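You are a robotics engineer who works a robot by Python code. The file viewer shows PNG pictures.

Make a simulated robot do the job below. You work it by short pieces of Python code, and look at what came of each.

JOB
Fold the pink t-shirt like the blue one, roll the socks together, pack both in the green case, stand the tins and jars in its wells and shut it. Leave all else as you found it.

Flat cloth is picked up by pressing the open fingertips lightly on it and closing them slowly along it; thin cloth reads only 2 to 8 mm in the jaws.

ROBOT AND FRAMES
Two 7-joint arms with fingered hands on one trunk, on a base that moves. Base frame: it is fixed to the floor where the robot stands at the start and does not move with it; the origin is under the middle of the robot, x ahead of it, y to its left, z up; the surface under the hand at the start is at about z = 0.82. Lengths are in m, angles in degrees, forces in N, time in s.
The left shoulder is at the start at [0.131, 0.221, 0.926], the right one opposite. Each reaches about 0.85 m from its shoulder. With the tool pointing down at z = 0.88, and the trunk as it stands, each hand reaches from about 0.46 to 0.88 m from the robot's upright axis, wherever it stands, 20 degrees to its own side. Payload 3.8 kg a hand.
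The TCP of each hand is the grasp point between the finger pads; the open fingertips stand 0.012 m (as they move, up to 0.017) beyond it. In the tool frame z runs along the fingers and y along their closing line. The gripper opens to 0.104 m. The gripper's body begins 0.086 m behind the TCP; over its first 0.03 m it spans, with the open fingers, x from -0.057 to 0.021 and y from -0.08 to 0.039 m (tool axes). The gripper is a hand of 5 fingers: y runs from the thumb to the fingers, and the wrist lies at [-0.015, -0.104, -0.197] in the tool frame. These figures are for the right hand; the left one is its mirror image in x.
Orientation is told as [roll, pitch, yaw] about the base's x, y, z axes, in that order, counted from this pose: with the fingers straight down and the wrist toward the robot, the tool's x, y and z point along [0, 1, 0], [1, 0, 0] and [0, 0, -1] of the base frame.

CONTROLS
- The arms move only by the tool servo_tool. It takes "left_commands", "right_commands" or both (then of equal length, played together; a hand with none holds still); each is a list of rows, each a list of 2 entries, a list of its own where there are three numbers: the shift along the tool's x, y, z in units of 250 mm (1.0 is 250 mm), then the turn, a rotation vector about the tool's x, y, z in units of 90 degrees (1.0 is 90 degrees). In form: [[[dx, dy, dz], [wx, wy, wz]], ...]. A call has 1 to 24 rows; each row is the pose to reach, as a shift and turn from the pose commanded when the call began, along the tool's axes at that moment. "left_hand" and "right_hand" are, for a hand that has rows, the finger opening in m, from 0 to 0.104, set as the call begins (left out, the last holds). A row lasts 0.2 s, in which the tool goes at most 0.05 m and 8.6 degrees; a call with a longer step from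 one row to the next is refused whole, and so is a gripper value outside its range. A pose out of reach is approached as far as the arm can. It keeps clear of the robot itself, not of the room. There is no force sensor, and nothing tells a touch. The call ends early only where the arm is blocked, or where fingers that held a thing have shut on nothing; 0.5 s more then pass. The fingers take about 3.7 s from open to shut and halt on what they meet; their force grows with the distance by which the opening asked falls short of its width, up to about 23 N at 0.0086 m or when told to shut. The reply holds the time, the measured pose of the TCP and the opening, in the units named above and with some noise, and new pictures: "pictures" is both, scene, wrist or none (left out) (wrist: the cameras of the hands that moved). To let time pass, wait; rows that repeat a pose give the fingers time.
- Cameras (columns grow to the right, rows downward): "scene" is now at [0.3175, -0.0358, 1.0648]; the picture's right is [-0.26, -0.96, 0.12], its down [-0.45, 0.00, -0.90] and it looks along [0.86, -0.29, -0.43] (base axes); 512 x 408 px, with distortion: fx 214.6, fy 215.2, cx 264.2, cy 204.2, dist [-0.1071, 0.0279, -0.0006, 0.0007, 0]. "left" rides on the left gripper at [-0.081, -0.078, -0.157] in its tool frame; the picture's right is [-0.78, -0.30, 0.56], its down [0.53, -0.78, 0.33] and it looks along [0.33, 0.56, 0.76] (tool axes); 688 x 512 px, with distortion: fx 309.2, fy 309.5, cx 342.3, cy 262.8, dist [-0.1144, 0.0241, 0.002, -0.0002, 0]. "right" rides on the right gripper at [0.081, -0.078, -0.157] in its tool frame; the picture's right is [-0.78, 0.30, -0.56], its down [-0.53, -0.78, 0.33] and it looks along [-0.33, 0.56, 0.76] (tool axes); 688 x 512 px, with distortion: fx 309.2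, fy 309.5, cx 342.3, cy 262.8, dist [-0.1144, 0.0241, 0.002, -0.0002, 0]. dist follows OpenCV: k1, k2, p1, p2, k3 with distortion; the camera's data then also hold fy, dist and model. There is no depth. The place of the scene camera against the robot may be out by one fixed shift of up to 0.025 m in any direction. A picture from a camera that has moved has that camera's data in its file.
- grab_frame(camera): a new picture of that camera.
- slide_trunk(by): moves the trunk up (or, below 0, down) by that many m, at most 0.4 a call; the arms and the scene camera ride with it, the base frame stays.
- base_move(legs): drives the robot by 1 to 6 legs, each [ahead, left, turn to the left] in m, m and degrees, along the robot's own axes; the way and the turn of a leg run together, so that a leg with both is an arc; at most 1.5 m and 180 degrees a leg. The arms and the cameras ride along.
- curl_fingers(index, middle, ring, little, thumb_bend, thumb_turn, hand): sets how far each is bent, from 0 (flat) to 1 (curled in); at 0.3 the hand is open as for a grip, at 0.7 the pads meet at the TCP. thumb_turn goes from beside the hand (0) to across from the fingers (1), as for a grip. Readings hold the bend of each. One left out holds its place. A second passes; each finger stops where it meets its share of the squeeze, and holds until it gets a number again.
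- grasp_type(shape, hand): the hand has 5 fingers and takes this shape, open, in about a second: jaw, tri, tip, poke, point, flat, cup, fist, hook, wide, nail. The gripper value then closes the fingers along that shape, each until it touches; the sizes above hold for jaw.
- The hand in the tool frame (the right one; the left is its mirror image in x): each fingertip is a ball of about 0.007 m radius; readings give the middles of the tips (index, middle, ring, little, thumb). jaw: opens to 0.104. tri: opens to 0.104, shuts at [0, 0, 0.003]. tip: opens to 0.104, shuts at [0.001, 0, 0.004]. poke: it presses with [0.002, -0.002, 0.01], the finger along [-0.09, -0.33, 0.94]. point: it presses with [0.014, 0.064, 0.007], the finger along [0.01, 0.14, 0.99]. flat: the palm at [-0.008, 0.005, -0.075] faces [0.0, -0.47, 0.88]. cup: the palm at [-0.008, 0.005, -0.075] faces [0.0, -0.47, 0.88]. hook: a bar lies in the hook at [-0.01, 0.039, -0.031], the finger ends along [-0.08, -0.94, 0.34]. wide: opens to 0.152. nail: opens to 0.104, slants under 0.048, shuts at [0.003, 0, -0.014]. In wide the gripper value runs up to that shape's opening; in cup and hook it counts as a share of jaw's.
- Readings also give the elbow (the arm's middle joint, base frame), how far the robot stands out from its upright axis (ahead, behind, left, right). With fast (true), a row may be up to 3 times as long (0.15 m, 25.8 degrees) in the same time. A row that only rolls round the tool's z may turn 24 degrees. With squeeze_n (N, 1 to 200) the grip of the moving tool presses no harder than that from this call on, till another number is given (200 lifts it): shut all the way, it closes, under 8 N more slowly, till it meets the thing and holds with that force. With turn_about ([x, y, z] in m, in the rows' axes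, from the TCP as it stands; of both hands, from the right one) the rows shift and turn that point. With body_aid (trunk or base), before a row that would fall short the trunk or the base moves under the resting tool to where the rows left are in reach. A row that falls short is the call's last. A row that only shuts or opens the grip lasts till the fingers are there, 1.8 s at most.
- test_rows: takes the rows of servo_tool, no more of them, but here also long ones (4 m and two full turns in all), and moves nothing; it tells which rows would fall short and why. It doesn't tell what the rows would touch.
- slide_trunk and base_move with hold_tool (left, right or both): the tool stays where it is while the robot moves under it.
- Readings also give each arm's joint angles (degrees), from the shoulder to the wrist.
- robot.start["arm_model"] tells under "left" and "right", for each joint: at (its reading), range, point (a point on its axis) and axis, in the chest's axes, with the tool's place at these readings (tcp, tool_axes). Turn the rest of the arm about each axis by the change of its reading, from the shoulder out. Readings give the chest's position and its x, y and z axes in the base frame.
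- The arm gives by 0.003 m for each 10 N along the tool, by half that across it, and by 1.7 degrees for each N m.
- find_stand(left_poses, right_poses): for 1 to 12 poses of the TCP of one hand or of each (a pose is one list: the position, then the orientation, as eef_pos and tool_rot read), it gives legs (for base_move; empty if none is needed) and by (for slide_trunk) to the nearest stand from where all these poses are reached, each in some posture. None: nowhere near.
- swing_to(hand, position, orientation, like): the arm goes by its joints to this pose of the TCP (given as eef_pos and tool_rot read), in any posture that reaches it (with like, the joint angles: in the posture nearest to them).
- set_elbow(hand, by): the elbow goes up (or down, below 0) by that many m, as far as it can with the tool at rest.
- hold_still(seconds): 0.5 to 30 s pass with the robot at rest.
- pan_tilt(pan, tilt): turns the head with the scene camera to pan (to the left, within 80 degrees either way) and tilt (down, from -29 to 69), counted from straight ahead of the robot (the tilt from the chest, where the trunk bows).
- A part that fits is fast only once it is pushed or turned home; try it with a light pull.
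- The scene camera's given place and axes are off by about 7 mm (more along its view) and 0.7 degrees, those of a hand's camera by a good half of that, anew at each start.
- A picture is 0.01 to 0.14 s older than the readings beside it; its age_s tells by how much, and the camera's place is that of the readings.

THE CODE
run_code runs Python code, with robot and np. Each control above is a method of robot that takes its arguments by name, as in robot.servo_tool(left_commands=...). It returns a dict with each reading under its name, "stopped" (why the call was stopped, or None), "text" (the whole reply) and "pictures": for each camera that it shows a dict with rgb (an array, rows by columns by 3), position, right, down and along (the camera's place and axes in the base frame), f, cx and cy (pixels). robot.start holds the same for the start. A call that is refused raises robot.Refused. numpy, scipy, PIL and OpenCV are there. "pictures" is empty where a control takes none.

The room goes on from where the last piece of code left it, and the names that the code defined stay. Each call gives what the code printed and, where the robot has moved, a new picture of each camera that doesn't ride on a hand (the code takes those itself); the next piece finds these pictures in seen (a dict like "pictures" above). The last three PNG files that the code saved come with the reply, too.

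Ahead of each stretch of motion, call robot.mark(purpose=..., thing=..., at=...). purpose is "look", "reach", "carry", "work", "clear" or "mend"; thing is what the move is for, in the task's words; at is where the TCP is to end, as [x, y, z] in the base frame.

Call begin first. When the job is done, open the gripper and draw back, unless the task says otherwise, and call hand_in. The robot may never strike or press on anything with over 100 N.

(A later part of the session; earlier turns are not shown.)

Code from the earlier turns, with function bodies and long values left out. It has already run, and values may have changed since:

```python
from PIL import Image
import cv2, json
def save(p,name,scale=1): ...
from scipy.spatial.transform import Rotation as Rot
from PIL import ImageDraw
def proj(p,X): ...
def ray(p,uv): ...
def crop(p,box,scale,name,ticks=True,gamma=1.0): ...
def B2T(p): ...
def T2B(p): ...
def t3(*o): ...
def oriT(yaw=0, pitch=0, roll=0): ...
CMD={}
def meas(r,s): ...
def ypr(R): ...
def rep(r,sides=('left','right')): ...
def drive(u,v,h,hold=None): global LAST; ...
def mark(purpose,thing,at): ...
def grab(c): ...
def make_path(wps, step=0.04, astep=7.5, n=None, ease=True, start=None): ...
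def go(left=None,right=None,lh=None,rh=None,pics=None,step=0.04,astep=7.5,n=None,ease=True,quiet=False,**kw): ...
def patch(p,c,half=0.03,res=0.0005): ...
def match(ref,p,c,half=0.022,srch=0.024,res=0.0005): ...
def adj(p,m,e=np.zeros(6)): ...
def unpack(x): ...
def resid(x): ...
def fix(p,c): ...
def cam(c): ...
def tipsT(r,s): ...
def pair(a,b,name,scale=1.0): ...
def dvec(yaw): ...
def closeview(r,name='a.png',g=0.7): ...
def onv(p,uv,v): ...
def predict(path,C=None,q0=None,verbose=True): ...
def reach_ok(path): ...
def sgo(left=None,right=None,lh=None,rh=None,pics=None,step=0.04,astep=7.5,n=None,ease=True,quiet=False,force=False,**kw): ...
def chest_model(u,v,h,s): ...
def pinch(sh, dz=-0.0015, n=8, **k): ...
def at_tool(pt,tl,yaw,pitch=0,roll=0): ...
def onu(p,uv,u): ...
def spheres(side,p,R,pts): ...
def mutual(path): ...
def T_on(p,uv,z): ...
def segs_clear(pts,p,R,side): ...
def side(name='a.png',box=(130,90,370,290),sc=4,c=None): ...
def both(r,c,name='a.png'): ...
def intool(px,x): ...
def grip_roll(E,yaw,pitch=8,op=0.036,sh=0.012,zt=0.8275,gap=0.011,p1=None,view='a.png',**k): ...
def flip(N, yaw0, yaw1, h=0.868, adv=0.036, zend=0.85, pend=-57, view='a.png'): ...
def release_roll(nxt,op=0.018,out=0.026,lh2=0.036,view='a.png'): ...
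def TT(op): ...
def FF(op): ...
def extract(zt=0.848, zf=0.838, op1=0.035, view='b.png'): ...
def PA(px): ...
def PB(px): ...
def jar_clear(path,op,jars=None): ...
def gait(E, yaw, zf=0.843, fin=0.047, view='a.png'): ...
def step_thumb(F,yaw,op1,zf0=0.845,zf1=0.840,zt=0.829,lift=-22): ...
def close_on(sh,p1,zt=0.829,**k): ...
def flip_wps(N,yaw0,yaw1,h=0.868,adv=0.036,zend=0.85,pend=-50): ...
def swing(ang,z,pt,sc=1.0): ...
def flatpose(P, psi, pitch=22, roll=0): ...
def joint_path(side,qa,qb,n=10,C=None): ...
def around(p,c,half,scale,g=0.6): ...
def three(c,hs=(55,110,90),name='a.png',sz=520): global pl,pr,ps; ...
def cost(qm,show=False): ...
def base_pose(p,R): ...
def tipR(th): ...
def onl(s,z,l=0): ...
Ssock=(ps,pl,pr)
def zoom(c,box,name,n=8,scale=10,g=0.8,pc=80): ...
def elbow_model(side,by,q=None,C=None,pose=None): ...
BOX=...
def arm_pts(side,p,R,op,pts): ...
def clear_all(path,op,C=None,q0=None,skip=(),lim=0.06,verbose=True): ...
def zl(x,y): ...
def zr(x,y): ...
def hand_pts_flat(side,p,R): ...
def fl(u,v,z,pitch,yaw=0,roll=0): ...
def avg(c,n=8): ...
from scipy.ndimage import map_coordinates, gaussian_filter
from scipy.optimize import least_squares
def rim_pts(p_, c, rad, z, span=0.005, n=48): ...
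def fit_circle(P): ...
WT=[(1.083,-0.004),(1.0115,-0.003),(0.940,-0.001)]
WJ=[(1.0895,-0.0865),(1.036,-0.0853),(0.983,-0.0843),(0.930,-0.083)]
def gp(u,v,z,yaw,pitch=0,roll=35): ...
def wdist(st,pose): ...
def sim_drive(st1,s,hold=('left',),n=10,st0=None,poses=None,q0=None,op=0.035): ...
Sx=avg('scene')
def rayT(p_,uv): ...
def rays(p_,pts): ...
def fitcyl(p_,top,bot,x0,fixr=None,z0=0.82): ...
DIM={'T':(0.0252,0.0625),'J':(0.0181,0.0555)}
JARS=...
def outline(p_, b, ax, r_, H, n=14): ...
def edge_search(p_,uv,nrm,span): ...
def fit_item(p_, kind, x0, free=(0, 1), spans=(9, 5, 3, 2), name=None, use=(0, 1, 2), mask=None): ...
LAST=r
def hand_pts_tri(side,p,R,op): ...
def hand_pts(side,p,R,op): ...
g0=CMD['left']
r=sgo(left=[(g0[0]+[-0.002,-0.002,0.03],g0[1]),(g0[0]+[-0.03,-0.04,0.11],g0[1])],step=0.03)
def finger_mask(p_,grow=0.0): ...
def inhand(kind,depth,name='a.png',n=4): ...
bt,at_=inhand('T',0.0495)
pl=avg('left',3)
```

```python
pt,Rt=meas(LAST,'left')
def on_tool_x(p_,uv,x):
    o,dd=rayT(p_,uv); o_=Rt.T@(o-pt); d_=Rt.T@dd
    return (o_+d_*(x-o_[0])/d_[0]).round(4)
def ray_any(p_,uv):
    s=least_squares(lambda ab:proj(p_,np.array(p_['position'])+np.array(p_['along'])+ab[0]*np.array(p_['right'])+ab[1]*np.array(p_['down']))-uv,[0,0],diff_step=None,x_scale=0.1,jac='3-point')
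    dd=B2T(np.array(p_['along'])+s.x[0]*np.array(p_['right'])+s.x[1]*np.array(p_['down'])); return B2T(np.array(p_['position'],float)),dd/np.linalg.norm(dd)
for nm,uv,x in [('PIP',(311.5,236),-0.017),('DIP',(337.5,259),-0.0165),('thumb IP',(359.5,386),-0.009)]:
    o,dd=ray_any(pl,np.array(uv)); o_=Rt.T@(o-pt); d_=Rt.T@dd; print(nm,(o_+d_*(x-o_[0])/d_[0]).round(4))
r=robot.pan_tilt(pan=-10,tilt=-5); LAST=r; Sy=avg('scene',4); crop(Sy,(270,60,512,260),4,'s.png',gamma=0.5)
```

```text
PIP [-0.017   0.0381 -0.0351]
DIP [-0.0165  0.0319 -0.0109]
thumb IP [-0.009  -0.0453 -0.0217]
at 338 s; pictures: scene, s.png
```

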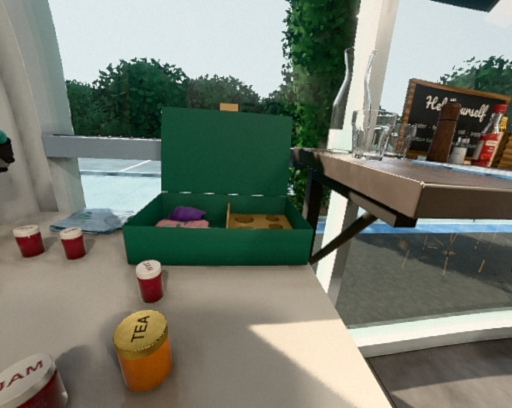

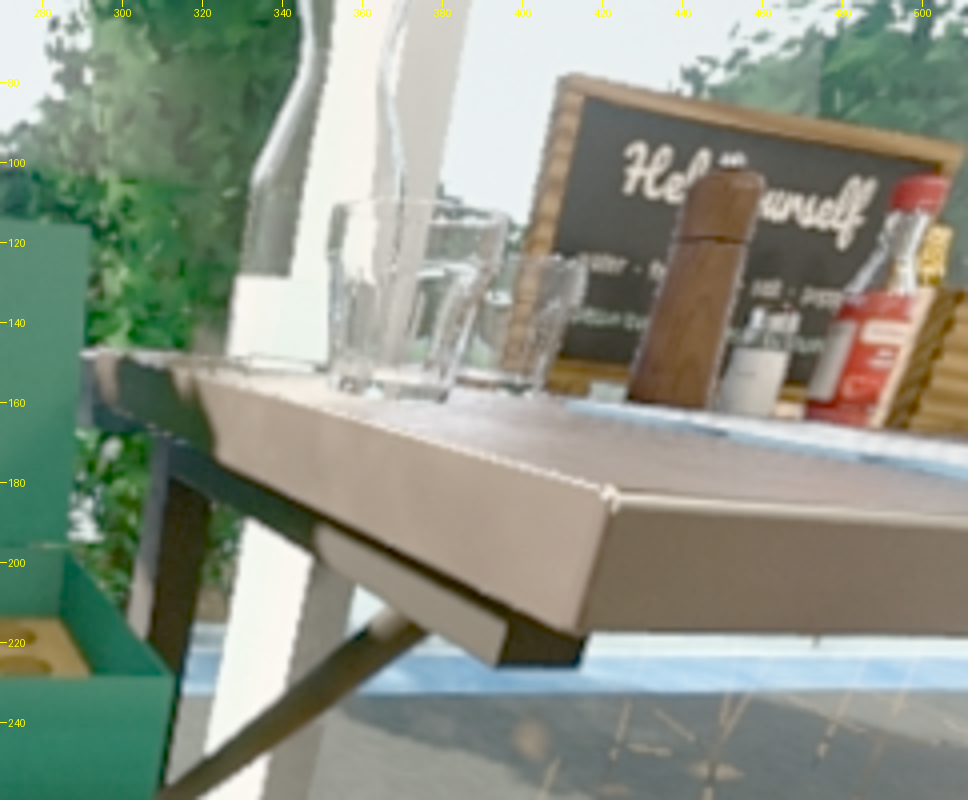

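```python
S0=Ssock[0]
print('corner top',t3((Sy,(422,183)),(S0,(359,158.5))),'bottom',t3((Sy,(414,217.5)),(S0,(355.5,171))))
print('far corner top',t3((Sy,(294,148)),(S0,(299,98))))
def on_z(p_,uv,z): o,dd=ray_any(p_,np.array(uv,float)); return (o+dd*(z-o[2])/dd[2]).round(3)
def on_v(p_,uv,v): o,dd=ray_any(p_,np.array(uv,float)); return (o+dd*(v-o[1])/dd[1]).round(3)
print('bottom edge',on_z(Sy,(324,176),1.012),on_z(Sy,(370,197),1.012),on_z(Sy,(414,217.5),1.012))
for z in (0.97,0.98,0.99): print('beam',z,on_z(Sy,(394,226),z),on_z(Sy,(348,198),z),on_z(Sy,(312,179),z))
print(B2T(np.array(Sy['position'])))
```

```text
corner top (array([ 0.6957, -0.1478,  1.0527]), [0.0015, 0.0015]) bottom (array([ 0.698 , -0.1525,  1.0157]), [0.0009, 0.0009])
far corner top (array([ 1.1715, -0.1582,  1.0496]), [0.0008, 0.0008])
bottom edge [ 0.932 -0.155  1.012] [ 0.786 -0.161  1.012] [ 0.709 -0.164  1.012]
beam 0.97 [ 0.779 -0.209  0.97 ] [ 0.922 -0.213  0.97 ] [ 1.107 -0.204  0.97 ]
beam 0.98 [ 0.757 -0.187  0.98 ] [ 0.888 -0.191  0.98 ] [ 1.056 -0.182  0.98 ]
beam 0.99 [ 0.735 -0.166  0.99 ] [ 0.853 -0.169  0.99 ] [ 1.006 -0.161  0.99 ]
[0.529  0.0399 1.0847]
at 338 s; pictures: none, as the robot has not moved
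```

```python
BOX['counter']=((0.69,-2,1.011),(1.3,-0.148,1.056)); BOX['beam']=((0.74,-0.26,0.6),(1.25,-0.186,1.014))
def segs_clear(pts,p,R,side):
    c,rad=spheres(side,p,R,pts)
    def box(lo,hi): return (np.linalg.norm(np.maximum(0,np.maximum(np.array(lo)-c,c-np.array(hi))),axis=1)-rad)
    keep=np.ones(len(c),bool); keep[17:20]=False
    return (0.645-c[:,1]-rad).min(), min(box(*BOX['counter']).min(),box(*BOX['beam']).min()), box((0.48,-0.14,0.785),(1.2,0.66,0.82))[keep].min()
del JARS['TEA3']; JARS['TEA2']=(0.8865,0.5386,0.0255,0.883); JARS['JAM4']=(0.9437,0.450,0.0185,0.876)
q,Cn,pe=sim_drive((0.155,0.0,-31),0.01,hold=(),op=0.045); print(pe['left'][0].round(3))
mark('carry','tins and jars',(WT[0][0],WT[0][1],0.874))
r=drive(0.155,0.0,-31)
r=robot.pan_tilt(pan=25,tilt=-3); LAST=r
pl=avg('left',4); save(pl,'l.png')
```

```text
drive {'l:lid2': (0.029, np.float64(0.8), 'finger'), 'l:left': (0.068, np.float64(0.5), 'finger'), 'l:lid': (0.028, np.float64(0.7), 'finger'), 'l:counter': (0.076, np.float64(1.0), 'cam')} {'left': [133.0, 39.0, -82.0, 41.0, 66.0, -68.0, -26.0], 'right': [10.0, 42.0, 71.0, 133.0, 118.0, -112.0, -26.0]} right tcp [ 0.25 -0.47  0.87]
[1.072 0.006 0.982]
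leg [ -0.027  -0.073 -31.2  ]
t 340.5 stopped None stand [  0.157  -0.001 -31.7  ] trunk [-0.052, 0.405]
  left p [ 1.0691 -0.0016  0.9812] ypr [-46.3  -0.2  35. ] dev [0. 0. 0.] gap 0.0429 q [133.2, 39.4, -82.5, 40.8, 65.6, -68.5, -26.1] elb [0.66 0.14 1.02]
  right p [ 0.2421 -0.4678  0.8646] ypr [23.2 15.2  0.5] dev [0. 0. 0.] gap 0.034 q [10.2, 42.0, 70.8, 132.8, 118.1, -111.5, -26.4] elb [-0.   -0.42  0.74]
at 342 s; pictures: scene, l.png
```

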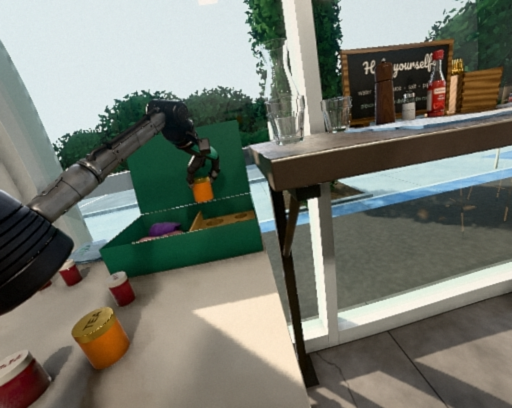

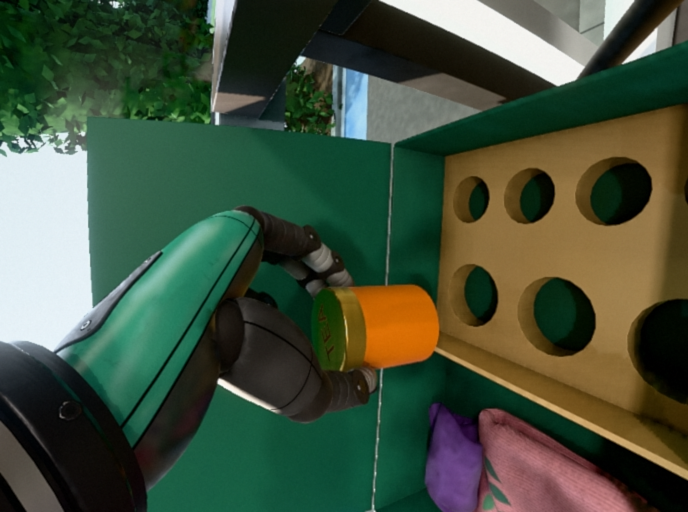

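```python
PAT=np.array([(1.083,-0.0043),(1.0115,-0.0028),(0.940,-0.0012),(1.0896,-0.0865),(1.0364,-0.0853),(0.9832,-0.0842),(0.930,-0.083)]); PR=np.array([0.0267]*3+[0.0198]*4); PC=PAT.mean(0)
def wells(x):  # du,dv,z,theta,scale
    c,s=np.cos(x[3]),np.sin(x[3]); return (PAT-PC)@np.array([[c,s],[-s,c]])*x[4]+PC+x[:2]
def fit_plate(views,x0,free=(0,1,2,3),spans=(12,6,3,2),use=range(7),masks=None,name=None):
    x=np.array(x0,float); free=list(free); A=np.linspace(0,2*np.pi,36,endpoint=False); use=list(use)
    def geo(x,p_):
        Wc=wells(x)[use]; N=np.stack([np.cos(A),np.sin(A),0*A],1); P=np.concatenate([np.r_[w,x[2]]+r_*x[4]*N for w,r_ in zip(Wc,PR[use])]); T=np.tile(np.stack([-np.sin(A),np.cos(A),0*A],1),(len(use),1))
        uv=proj(p_,T2B(P)); tg=proj(p_,T2B(P+1e-4*T))-uv; nr=np.stack([tg[:,1],-tg[:,0]],1); return uv,nr/(1e-12+np.linalg.norm(nr,axis=1)[:,None])
    for sp in spans:
        data=[]
        for i,p_ in enumerate(views):
            uv,nr=geo(x,p_); ok=(uv[:,0]>8)&(uv[:,1]>8)&(uv[:,0]<680)&(uv[:,1]<504); uvc=np.where(ok[:,None],uv,100)
            off,g=edge_search(p_,uvc,nr,sp); ok&=g>0.15
            if masks and masks[i] is not None: ok&=masks[i](uvc)
            data.append((uvc+off[:,None]*nr,nr,ok))
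        def f(y):
            xx=x.copy(); xx[free]=y; return np.concatenate([((geo(xx,p_)[0]-t)*nr).sum(1)[ok] for p_,(t,nr,ok) in zip(views,data)])
        s=least_squares(f,x[free],loss='cauchy',f_scale=max(0.4,sp/6),x_scale=np.array([.001,.001,.001,.01,.01])[free]); x[free]=s.x
    res=np.abs(s.fun)
    if name:
        p_=views[-1]; uv,nr=geo(x,p_); im=Image.fromarray((255*(p_['rgb']/255.)**0.7).astype(np.uint8)).crop((290,130,688,450)).resize((1194,960),Image.BICUBIC); dr=ImageDraw.Draw(im)
        for q_,o_ in zip(uv,data[-1][2]): a,b=(q_[0]-290+.5)*3,(q_[1]-130+.5)*3; dr.ellipse([a-1.2,b-1.2,a+1.2,b+1.2],fill=(0,255,255) if o_ else (255,0,255))
        im.save(name)
    print('plate',(x[:3]*1000).round(1),'deg %.2f scale %.4f'%(np.degrees(x[3]),x[4]),'med',np.median(res).round(2),(res<1).sum(),len(res)); return x
V1=pl
XP=fit_plate([V1],[0,0,0.848,0,1],name='b.png'); print(wells(XP).round(4))
bt,at_=inhand('T',0.048); print(bt,at_)
```

```text
plate [  2.1   3.2 847.4] deg -0.55 scale 1.0000 med 0.23 193 196
[[ 1.0855 -0.0018]
 [ 1.014   0.0004]
 [ 0.9425  0.0027]
 [ 1.0913 -0.084 ]
 [ 1.0381 -0.0823]
 [ 0.9849 -0.0807]
 [ 0.9318 -0.079 ]]
bottom - nominal (mm) [-7.2  1.   1.8] (0.41, 43, 49) with tilt [-8.8  1.3  2.5] [ 2.3 -1.4] (0.24, 46, 49)
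[-0.0306 -0.0103  0.0377] [ 0.5814  0.0422 -0.8125]
at 342 s; pictures: b.png, a.png
```

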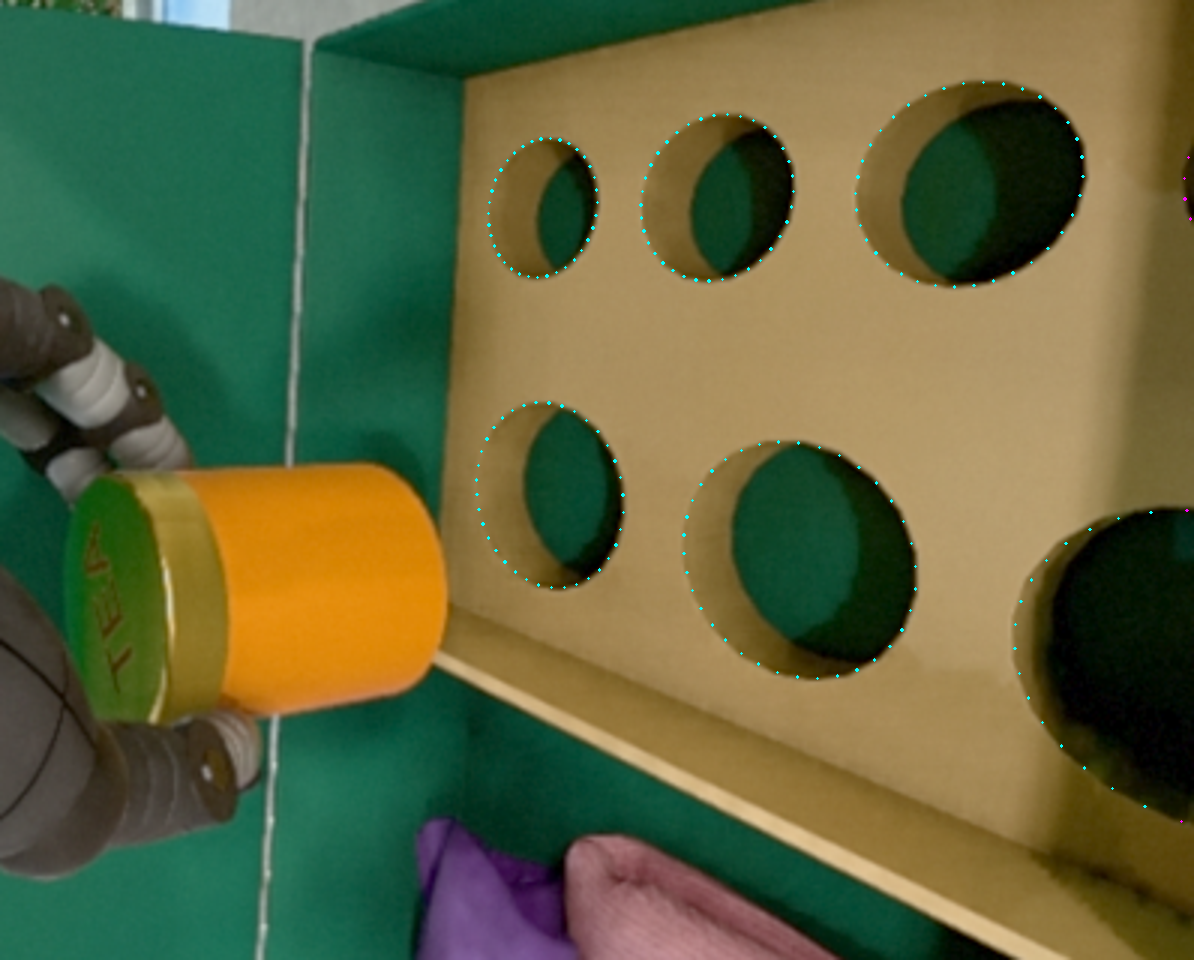

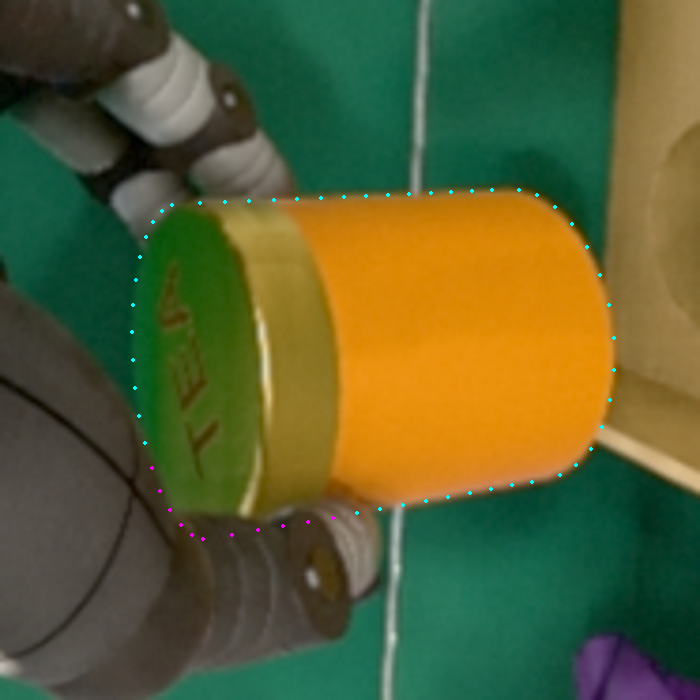

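```python
bt=np.array([-0.0276,-0.007,0.0418]); at_=np.array([0.553,0.02,-0.833]); at_/=np.linalg.norm(at_)
def upright(yaw,roll,pitch,ax):
    R=oriT(yaw,pitch,roll); a=R@ax; rv=np.cross(a,[0,0,1.]); return Rot.from_rotvec(rv).as_matrix()@R
def place_pose(w,zb,R): return (np.array([w[0],w[1],zb])-R@bt,R)
Rp_=upright(-47,35,0,at_); print(np.round(ypr(Rp_),1))
DV=np.array([0,0,0.0015])
w=wells(XP)[0]
Lw=[place_pose(w,XP[2]+0.04,Rp_),place_pose(w,XP[2]+0.0075,Rp_)]
o,_=clear_all(make_path({'left':Lw+[place_pose(w,0.824,Rp_)]},0.02),0.046,lim=0.03)
r=sgo(left=Lw,step=0.02)
def look_in(k,kind,name='a.png',half=70):
    global pl
    pl=avg('left',4); pt,Rt=meas(LAST,'left'); b=pt+Rt@bt
    c=proj(pl,T2B(b)); cw=c
    def m(uv):
        P,N,K,ax=outline(pl,b,Rt@at_,DIM[kind][0]+0.003,DIM[kind][1]); hull=cv2.convexHull(proj(pl,T2B(P)).astype(np.float32))
        return np.array([cv2.pointPolygonTest(hull,(float(x),float(y)),False)<0 for x,y in uv])&finger_mask(pl,8)(uv)
    x=fit_plate([pl],XP,spans=(6,3,2),use=[i for i in range(7) if i not in FILLED],masks=[m]); ww=wells(x)[k]
    print('bottom - well (mm)',(np.r_[b[:2]-ww,b[2]-x[2]]*1000).round(1))
    x0,y0=int(c[0]-half-10),int(c[1]-half); kk=840/(2*half)
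    im=Image.fromarray((255*(pl['rgb']/255.)**0.6).astype(np.uint8)).crop((x0,y0,x0+2*half,y0+2*half)).resize((840,840),Image.BICUBIC); dr=ImageDraw.Draw(im)
    A=np.linspace(0,2*np.pi,40,endpoint=False); N=np.stack([np.cos(A),np.sin(A),0*A],1)
    for cen,rad,col in [(np.r_[ww,x[2]],PR[k],(0,255,255)),(b,DIM[kind][0],(255,0,255))]:
        for q_ in proj(pl,T2B(cen+rad*N)): a_,b_=(q_[0]-x0+.5)*kk,(q_[1]-y0+.5)*kk; dr.ellipse([a_-1.2,b_-1.2,a_+1.2,b_+1.2],fill=col)
    im.save(name); return x,b
FILLED=set()
x,b=look_in(0,'T')
```

```text
[-47.    1.1  33.6]
left 7 rows err 0.000 mg 33 [122.  44. -83.  47.  65. -58. -20.] elb [0.66 0.16 0.97]
{'l:lid': (-0.001, 2, 'finger'), 'l:lid2': (0.02, 2, 'finger'), 'l:div': (0.01, 6, 'thumb')}
left 6 rows; err 0.000 mg 33 min clr wall,counter,table [0.44 0.07 0.08] end q [125.  42. -82.  43.  66. -60. -23.] elb [0.66 0.15 0.99]
t 344.2 stopped None stand [  0.157  -0.    -31.6  ] trunk [-0.052, 0.405]
  left p [ 1.0889 -0.0059  0.9046] ypr [-47.2   1.2  33.8] dev [-0.6  0.3 -0.6] gap 0.0425 q [124.4, 42.3, -80.6, 43.9, 65.0, -60.5, -23.4] elb [0.66 0.15 0.98]
plate [  1.1   1.8 846.5] deg -0.72 scale 1.0000 med 0.24 169 177
bottom - well (mm) [0.5 2.  7.8]
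at 344 s; pictures: scene, a.png
```

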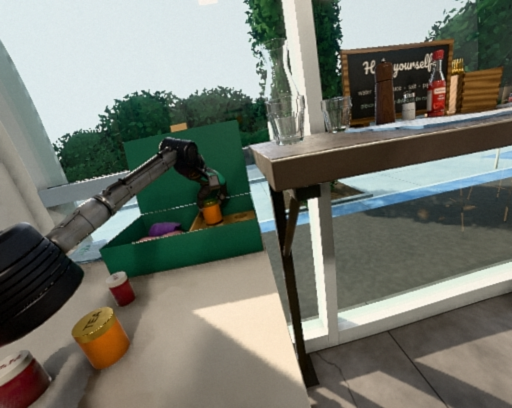

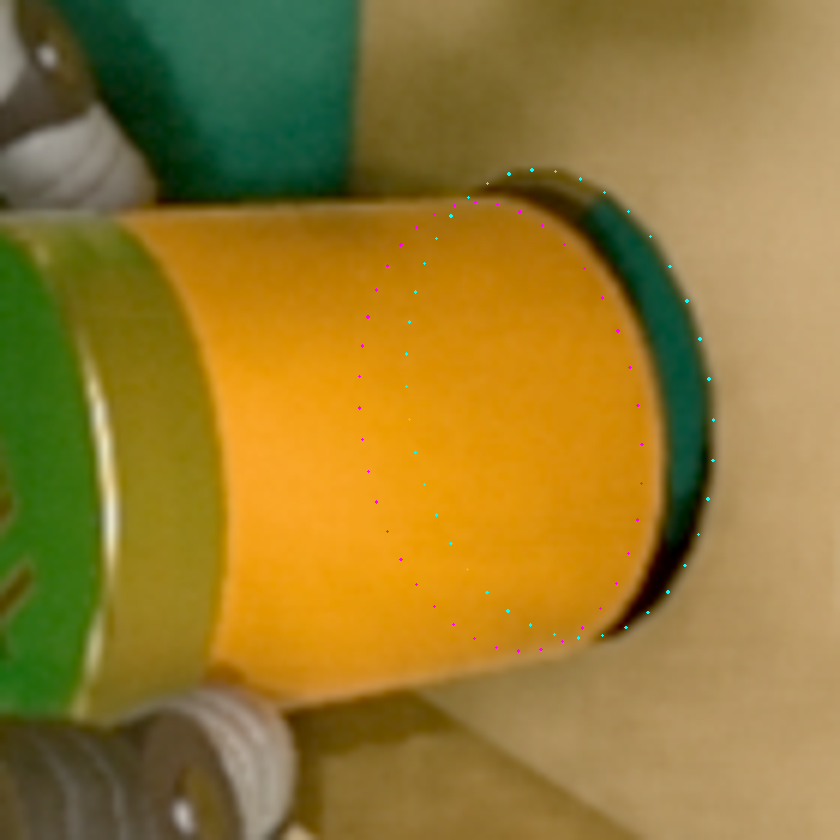

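```python
def fit_held(p_,kind,x0,xg=0.0,name=None,spans=(6,4,2.5,2),pose=None):
    # x: y of the axis at the grip, depth of the bottom under the grip, tilt u, tilt v, edge bias (m)
    r_,H=DIM[kind]; pt,Rt=pose or meas(LAST,'left'); x=np.array(x0,float); m=finger_mask(p_,1)
    def geo(x):
        ax=np.array([x[2],x[3],1.]); ax/=np.linalg.norm(ax); b=pt+Rt@np.array([xg,x[0],0.0035])-x[1]*ax
        P,N,K,ax=outline(p_,b-x[4]*ax,ax,r_+x[4],H+2*x[4],n=16); uv=proj(p_,T2B(P)); T=np.where((K==2)[:,None],ax,np.cross(ax,N))
        tg=proj(p_,T2B(P+1e-4*T))-uv; nr=np.stack([tg[:,1],-tg[:,0]],1); return uv,nr/np.linalg.norm(nr,axis=1)[:,None],b,ax
    for sp in spans:
        uv,nr,b,ax=geo(x); off,g=edge_search(p_,uv,nr,sp); tgt=uv+off[:,None]*nr; ok=(g>0.25)&m(uv)
        s=least_squares(lambda y:((geo(y)[0]-tgt)*nr).sum(1)[ok],x,loss='cauchy',f_scale=max(0.4,sp/6),x_scale=[.001,.001,.02,.02,.0005]); x=s.x
    uv,nr,b,ax=geo(x); res=np.abs(s.fun)
    print('held: y %.1f depth %.1f tilt'%(x[0]*1000,x[1]*1000),np.degrees(x[2:4]).round(1),'bias %.2f'%(x[4]*1000),'med %.2f'%np.median(res),(res<1).sum(),len(res),'bt',(Rt.T@(b-pt)).round(4))
    if name:
        c=uv.mean(0); h=int(np.abs(uv-c).max()+15); x0_,y0_=int(c[0]-h),int(c[1]-h); k=700/(2*h)
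        im=Image.fromarray((255*(p_['rgb']/255.)**0.7).astype(np.uint8)).crop((x0_,y0_,x0_+2*h,y0_+2*h)).resize((700,700),Image.BICUBIC); dr=ImageDraw.Draw(im)
        for q_,o_ in zip(uv,ok): a,b_=(q_[0]-x0_+.5)*k,(q_[1]-y0_+.5)*k; dr.ellipse([a-1.5,b_-1.5,a+1.5,b_+1.5],fill=(0,255,255) if o_ else (255,0,255))
        im.save(name)
    return x,Rt.T@(b-pt),Rt.T@ax
for xg in (0.0,-0.002): xh,bt2,at2=fit_held(pl,'T',[-0.006,0.05,0,0,0],xg=xg,name='a.png')
print(LAST['left_fingertips'])
```

```text
held: y -5.9 depth 50.8 tilt [-2.7 -0.4] bias 1.26 med 0.19 50 55 bt [-0.0265 -0.0056  0.0468]
held: y -6.4 depth 49.0 tilt [-3.5 -1.1] bias 1.02 med 0.27 53 56 bt [-0.0268 -0.006   0.0457]
[[-0.0077, 0.0258, 0.0038], [0.008, 0.0269, 0.0037], [0.0252, -0.0037, -0.0659], [0.0371, -0.0055, -0.0715], [0.0009, -0.0341, 0.0017]]
at 344 s; pictures: a.png
```

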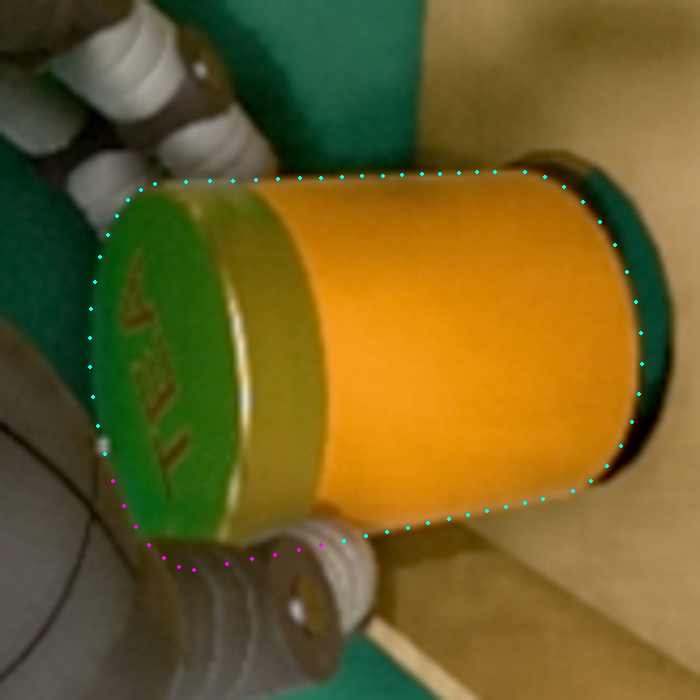

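```python
def prof(p_):
    a=p_['rgb'].astype(float); o=a[...,0]-a[...,2]-0.5*np.abs(a[...,0]-1.6*a[...,1])
    out=[]
    def cross(v,i0):
        g=np.abs(np.gradient(gaussian_filter(v,0.8))); j=np.argmax(g); return round(i0+j+0.5*(g[j-1]-g[j+1])/(g[j-1]-2*g[j]+g[j+1]),1)
    R_=a[...,0]
    return dict(top=cross(R_[278:294,385:395].mean(1),278),bot=cross(R_[356:374,385:395].mean(1),356),right=cross(R_[320:330,430:446].mean(0),430),seam=cross(R_[320:330,360:374].mean(0),360),rim=cross(R_[320:330,340:354].mean(0),340))
print(prof(V1)); print(prof(pl))
Image.fromarray(np.hstack([V1['rgb'][265:395,295:460],pl['rgb'][265:395,295:460]])).resize((1650,650),Image.BICUBIC).save('a.png')
pt,Rt=meas(LAST,'left'); print((Rt.T@(B2T(np.array(pl['position']))-pt)).round(4))
```

```text
{'top': np.float64(284.8), 'bot': np.float64(366.7), 'right': np.float64(438.3), 'seam': np.float64(365.0), 'rim': np.float64(344.1)}
{'top': np.float64(284.1), 'bot': np.float64(366.1), 'right': np.float64(439.0), 'seam': np.float64(365.3), 'rim': np.float64(344.4)}
[-0.082  -0.0765 -0.1569]
at 344 s; pictures: a.png
```

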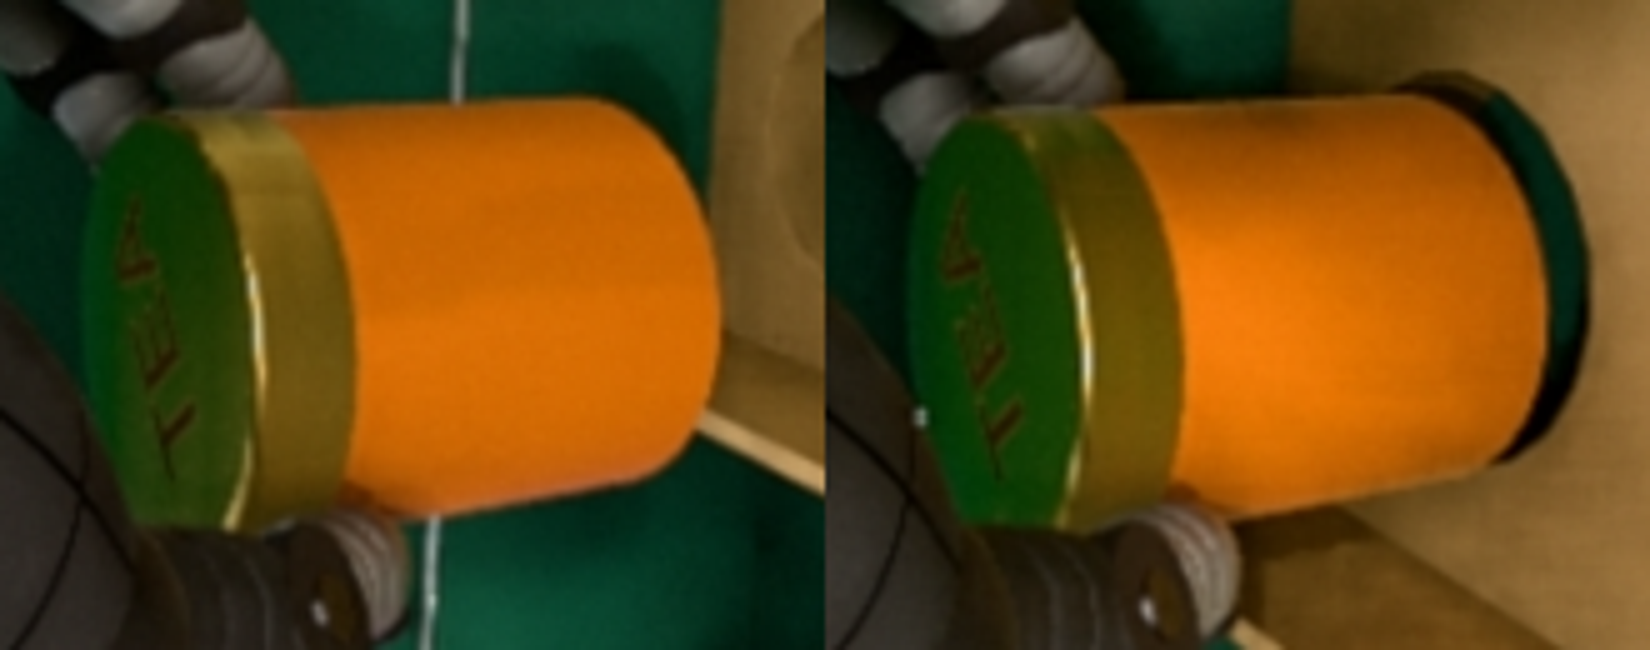

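```python
import inspect
look_in(0,'T')
```

```text
plate [  1.1   1.8 846.5] deg -0.72 scale 1.0000 med 0.24 169 177
bottom - well (mm) [0.5 2.  7.8]
at 344 s; pictures: a.png
```

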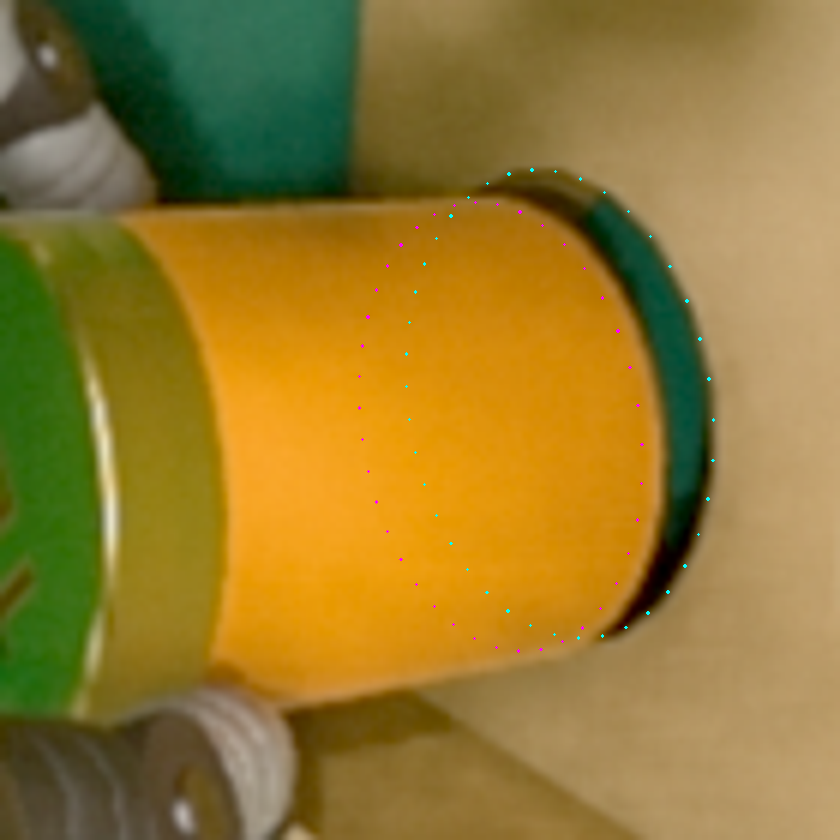

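```python
p,R=CMD['left']
tgt=p+np.array([0.0,-0.0021,-0.005])
mark('carry','tea tin',(tgt[0],tgt[1],tgt[2]-0.026))
r=sgo(left=[(tgt,R)],n=2,quiet=True); rep(r,('left',))
x,b=look_in(0,'T')
```

```text
t 344.9 stopped None stand [  0.157  -0.    -31.6  ] trunk [-0.052, 0.405]
  left p [ 1.0898 -0.0072  0.9002] ypr [-47.1   1.1  33.8] dev [0.3 1.1 0. ] gap 0.0425 q [123.9, 42.2, -80.6, 44.0, 64.8, -60.1, -23.2] elb [0.66 0.15 0.98]
plate [  1.5   2.1 845.7] deg -0.66 scale 1.0000 med 0.26 167 174
bottom - well (mm) [0.8 0.5 4.3]
at 345 s; pictures: scene, a.png
```

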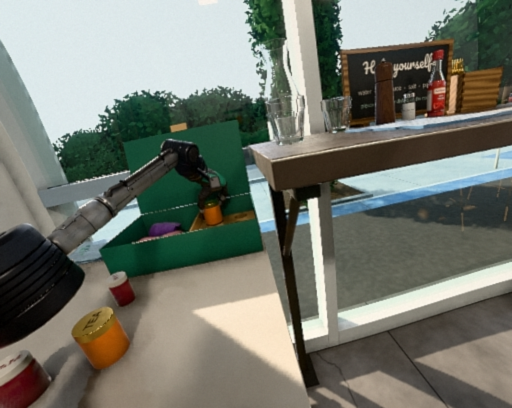

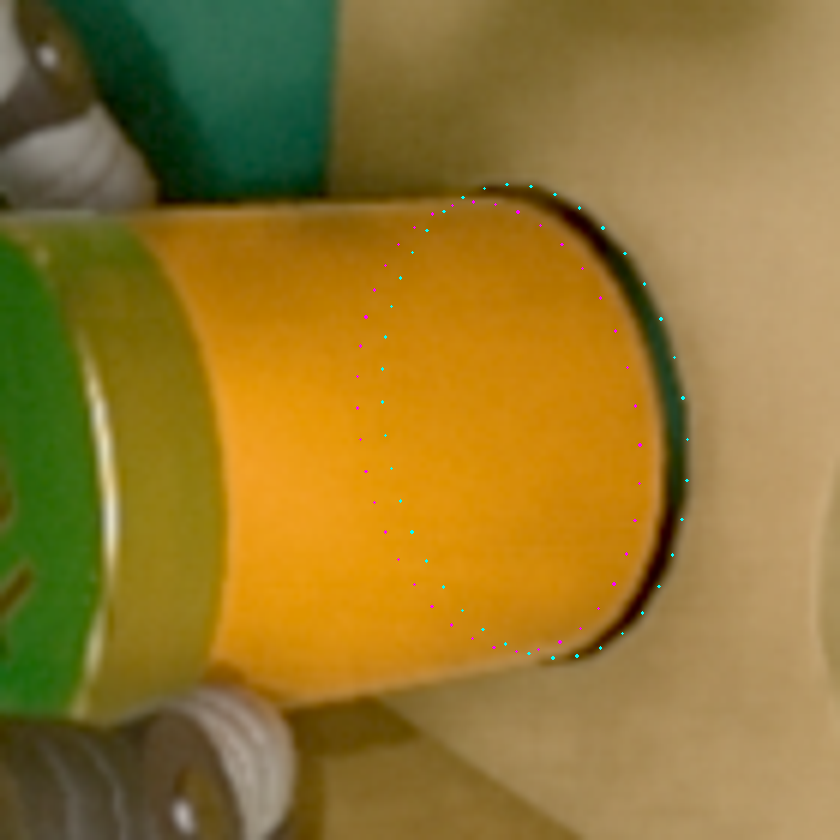

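```python
p,R=CMD['left']
tgt=p+np.array([0.0,0.0,-0.010])
r=sgo(left=[(tgt,R)],n=3,quiet=True); rep(r,('left',))
x,b=look_in(0,'T'); print(b)
```

```text
t 346.0 stopped None stand [  0.157  -0.    -31.6  ] trunk [-0.052, 0.405]
  left p [ 1.0892 -0.0085  0.8937] ypr [-47.3   1.3  33.9] dev [-0.3 -0.2  3.5] gap 0.0425 q [123.0, 42.8, -80.6, 45.0, 64.4, -59.5, -22.4] elb [0.66 0.15 0.98]
plate [  1.3   2.6 846.2] deg -0.72 scale 1.0000 med 0.25 153 158
bottom - well (mm) [ 0.7 -1.3 -2.7]
[ 1.0855 -0.0039  0.8435]
at 346 s; pictures: scene, a.png
```

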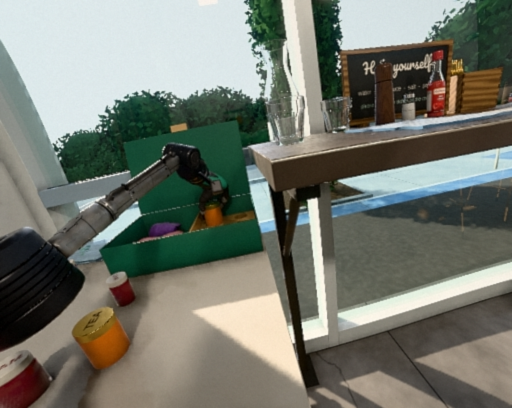

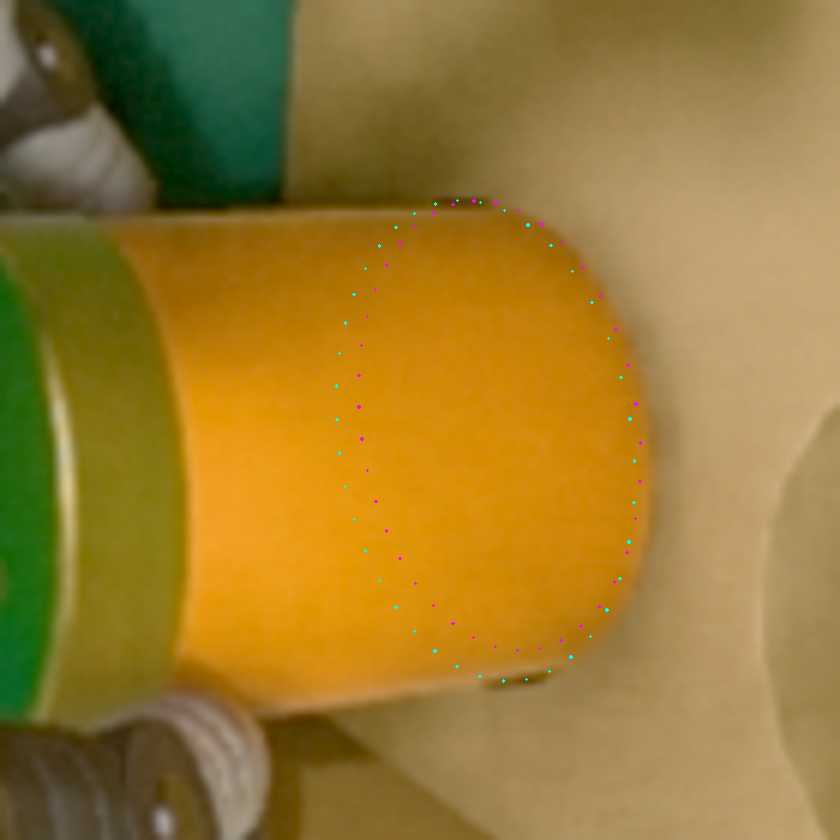

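```python
pl=avg('left',8); pt,Rt=meas(LAST,'left')
cp=B2T(np.array(pl['position'])); print('cam',cp.round(3),'dir',(b-cp).round(3))
m=finger_mask(pl,2)
xf=fit_item(pl,'T',(b[0]-0.003,b[1],x[2]),free=(0,1,3,4),spans=(6,4,2,2),mask=m,name='b.png')
print(xf, np.degrees(xf[0][3:]))
ww=wells(x)[0]; print('well',ww,'bottom-well',((xf[0][:2]-ww)*1000).round(1),'bt',(Rt.T@(xf[0][:3]-pt)).round(4))
xf2=fit_item(pl,'T',xf[0],free=(0,1,2,3,4),spans=(3,2,2),mask=m)
print(xf2, np.degrees(xf2[0][3:]),((xf2[0][:2]-ww)*1000).round(1))
print(LAST['left_fingertips'])
save(pl,'c.png')
```

```text
cam [ 0.922 -0.056  0.976] dir [ 0.164  0.052 -0.133]
(array([ 1.0838, -0.0034,  0.8462, -0.1256, -0.0428]), 0.26, 43, 48) [-7.197  -2.4534]
well [ 1.0848 -0.0027] bottom-well [-1.  -0.7] bt [-0.0268 -0.0085  0.039 ]
(array([ 1.0843, -0.0033,  0.8459, -0.1315, -0.0437]), 0.26, 42, 48) [-7.5328 -2.5013] [-0.5 -0.6]
[[-0.0077, 0.0258, 0.0038], [0.008, 0.0269, 0.0037], [0.0252, -0.0037, -0.0659], [0.0371, -0.0055, -0.0715], [0.0025, -0.0328, 0.0027]]
at 346 s; pictures: b.png, c.png
```

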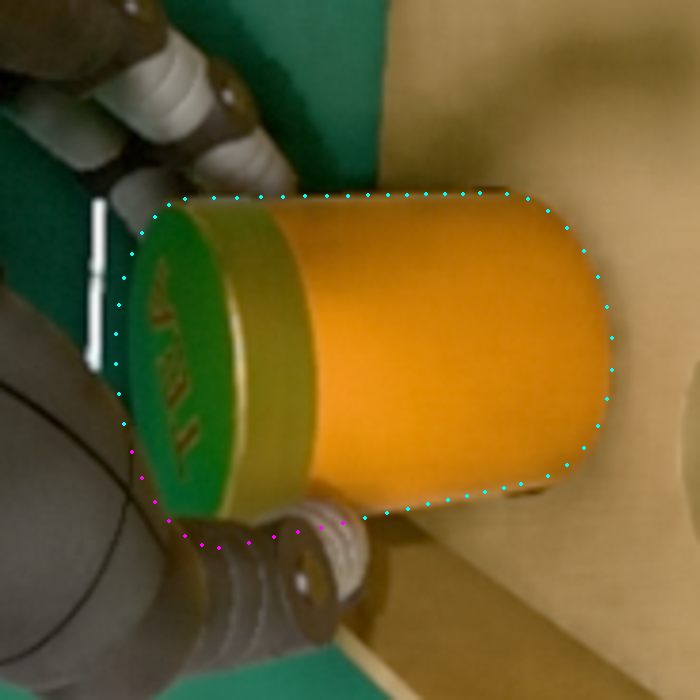

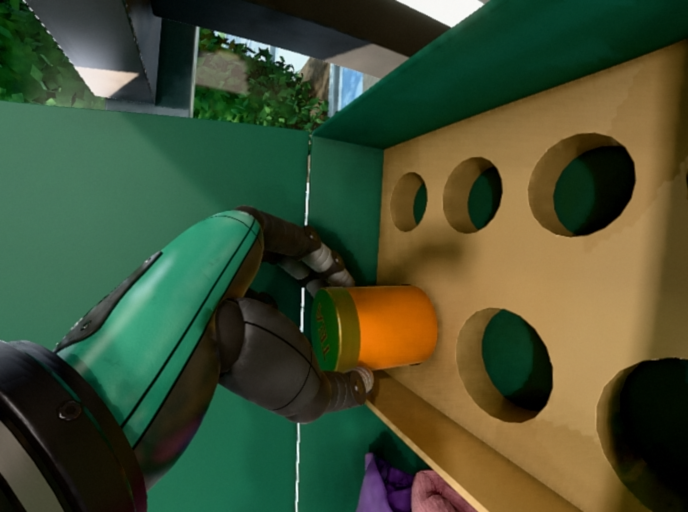

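```python
def onz(p_,uv,z):
    o=B2T(np.array(p_['position'])); d=B2T(np.array(p_['position'])+ray_any(p_,uv))-o if False else None
    return None
crop(pl,(300,140,460,400),4,'a.png',gamma=0.7)
```

```text
at 346 s; pictures: a.png
```

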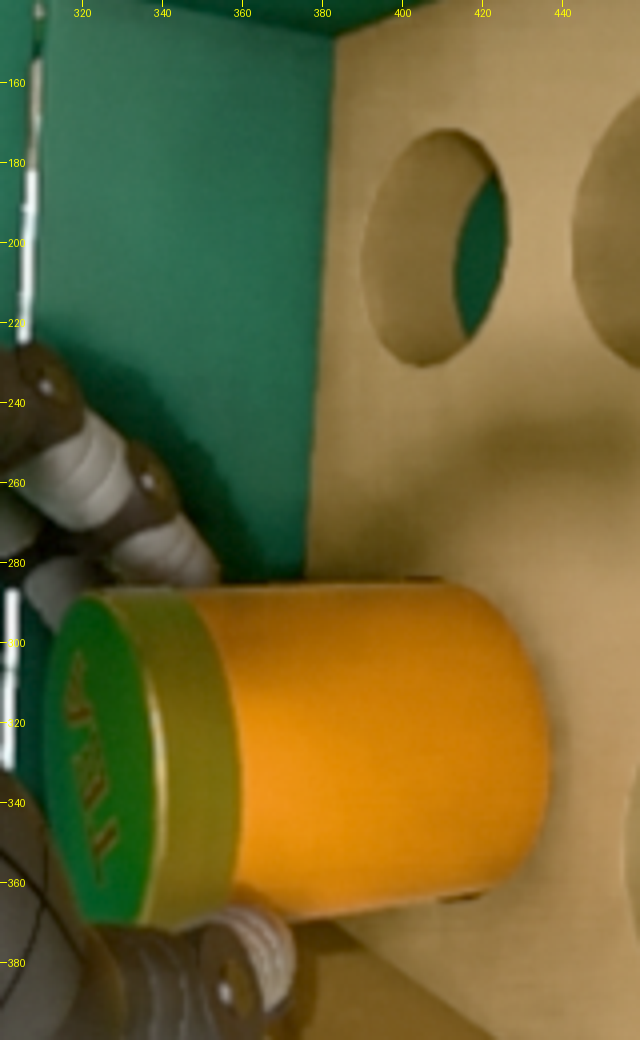

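```python
print('plate far edge',[T_on(pl,uv,x[2]) for uv in [(382.5,152),(378.5,225),(376,280)]])
print('near edge on plate',[((T_on(pl,uv,x[2])[:2]-ww)*1000).round(1) for uv in [(436.5,330),(432,310),(425,294),(434,346),(428,357)]], [round(np.linalg.norm(T_on(pl,uv,x[2])[:2]-ww)*1000,1) for uv in [(436.5,330),(432,310),(425,294),(434,346),(428,357)]])
def ov(p_,b,ax,kind,name,hl=0.013,half=70,extra=()):
    r_,H=DIM[kind]; ax=np.array(ax,float)/np.linalg.norm(ax); c=proj(p_,T2B(b+ax*H/2)); x0,y0=int(c[0]-half),int(c[1]-half); kk=840/(2*half)
    im=Image.fromarray((255*(p_['rgb']/255.)**0.6).astype(np.uint8)).crop((x0,y0,x0+2*half,y0+2*half)).resize((840,840),Image.BICUBIC); dr=ImageDraw.Draw(im)
    A=np.linspace(0,2*np.pi,48,endpoint=False); e1=np.cross(ax,[0,1,0]); e1/=np.linalg.norm(e1); e2=np.cross(ax,e1); N=np.cos(A)[:,None]*e1+np.sin(A)[:,None]*e2
    for cen,rad,col in [(b,r_,(255,0,255)),(b+ax*(H-hl),r_,(255,255,255)),(b+ax*H,r_,(255,0,0))]+list(extra):
        for q_ in proj(p_,T2B(cen+rad*N)): a_,b_=(q_[0]-x0+.5)*kk,(q_[1]-y0+.5)*kk; dr.ellipse([a_-1.3,b_-1.3,a_+1.3,b_+1.3],fill=col)
    im.save(name)
xf=fit_item(pl,'T',(1.083,-0.0034,x[2]),free=(0,1),spans=(3,2,2),mask=m,use=(0,2)); print(xf)
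ov(pl,xf[0][:3],(0,0,1),'T','a.png',extra=[(np.r_[ww,x[2]],PR[0],(0,255,255))])
```

```text
Traceback (most recent call last):
  File "code190", line 1, in <module>
    print('plate far edge',[T_on(pl,uv,x[2]) for uv in [(382.5,152),(378.5,225),(376,280)]])
                            ~~~~^^^^^^^^^^^^
  File "code55", line 3, in T_on
    def T_on(p,uv,z): return B2T(onz(p,uv,z)).round(4)
                             ~~~^^^^^^^^^^^^^
  File "code4", line 5, in B2T
    return np.stack([c*p[...,0]+s*p[...,1],-s*p[...,0]+c*p[...,1],p[...,2]],-1)
                       ~^^^^^^^
IndexError: too many indices for array: array is 0-dimensional, but 1 were indexed
at 346 s; pictures: none, as the robot has not moved
```

```python
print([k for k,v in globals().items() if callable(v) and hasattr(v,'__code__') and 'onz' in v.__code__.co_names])
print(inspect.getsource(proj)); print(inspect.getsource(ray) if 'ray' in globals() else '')
def onz(p_,uv,z):
    o,d=ray_any(p_,np.array(uv,float)); return T2B(o+d*(z-o[2])/d[2])
print('plate far edge',[T_on(pl,uv,x[2]) for uv in [(382.5,152),(378.5,225),(376,280)]])
U=[(436.5,330),(432,310),(425,294),(434,346),(428,357)]
print('near edge on plate',[((T_on(pl,uv,x[2])[:2]-ww)*1000).round(1) for uv in U], [round(np.linalg.norm(T_on(pl,uv,x[2])[:2]-ww)*1000,1) for uv in U])
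def ov(p_,b,ax,kind,name,hl=0.013,half=70,extra=()):
    r_,H=DIM[kind]; ax=np.array(ax,float)/np.linalg.norm(ax); c=proj(p_,T2B(b+ax*H/2)); x0,y0=int(c[0]-half),int(c[1]-half); kk=840/(2*half)
    im=Image.fromarray((255*(p_['rgb']/255.)**0.6).astype(np.uint8)).crop((x0,y0,x0+2*half,y0+2*half)).resize((840,840),Image.BICUBIC); dr=ImageDraw.Draw(im)
    A=np.linspace(0,2*np.pi,48,endpoint=False); e1=np.cross(ax,[0,1,0]); e1/=np.linalg.norm(e1); e2=np.cross(ax,e1); N=np.cos(A)[:,None]*e1+np.sin(A)[:,None]*e2
    for cen,rad,col in [(b,r_,(255,0,255)),(b+ax*(H-hl),r_,(255,255,255)),(b+ax*H,r_,(255,0,0))]+list(extra):
        for q_ in proj(p_,T2B(cen+rad*N)): a_,b_=(q_[0]-x0+.5)*kk,(q_[1]-y0+.5)*kk; dr.ellipse([a_-1.3,b_-1.3,a_+1.3,b_+1.3],fill=col)
    im.save(name)
xf=fit_item(pl,'T',(1.083,-0.0034,x[2]),free=(0,1),spans=(3,2,2),mask=m,use=(0,2)); print(xf)
ov(pl,xf[0][:3],(0,0,1),'T','a.png',extra=[(np.r_[ww,x[2]],PR[0],(0,255,255))])
```

```text
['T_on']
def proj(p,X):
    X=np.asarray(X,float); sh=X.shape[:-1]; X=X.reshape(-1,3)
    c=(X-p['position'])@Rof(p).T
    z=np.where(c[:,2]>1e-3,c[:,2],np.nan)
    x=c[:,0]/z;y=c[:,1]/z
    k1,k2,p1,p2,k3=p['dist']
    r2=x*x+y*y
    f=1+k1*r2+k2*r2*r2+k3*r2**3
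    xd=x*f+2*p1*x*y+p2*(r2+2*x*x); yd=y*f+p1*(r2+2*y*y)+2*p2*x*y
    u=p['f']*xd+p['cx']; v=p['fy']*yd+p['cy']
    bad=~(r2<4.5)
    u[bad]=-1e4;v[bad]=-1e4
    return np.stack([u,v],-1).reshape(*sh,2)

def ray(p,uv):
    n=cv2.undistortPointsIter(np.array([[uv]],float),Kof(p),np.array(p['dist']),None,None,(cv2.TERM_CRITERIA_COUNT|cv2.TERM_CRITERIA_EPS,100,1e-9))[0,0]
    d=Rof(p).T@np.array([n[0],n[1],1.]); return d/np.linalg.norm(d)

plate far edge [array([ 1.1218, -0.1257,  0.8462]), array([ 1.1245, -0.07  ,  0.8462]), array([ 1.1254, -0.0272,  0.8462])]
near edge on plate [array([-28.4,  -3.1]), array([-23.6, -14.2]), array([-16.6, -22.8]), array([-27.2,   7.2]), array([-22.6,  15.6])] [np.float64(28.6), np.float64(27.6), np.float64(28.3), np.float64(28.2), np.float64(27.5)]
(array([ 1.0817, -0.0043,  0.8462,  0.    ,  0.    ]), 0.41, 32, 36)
at 346 s; pictures: a.png
```

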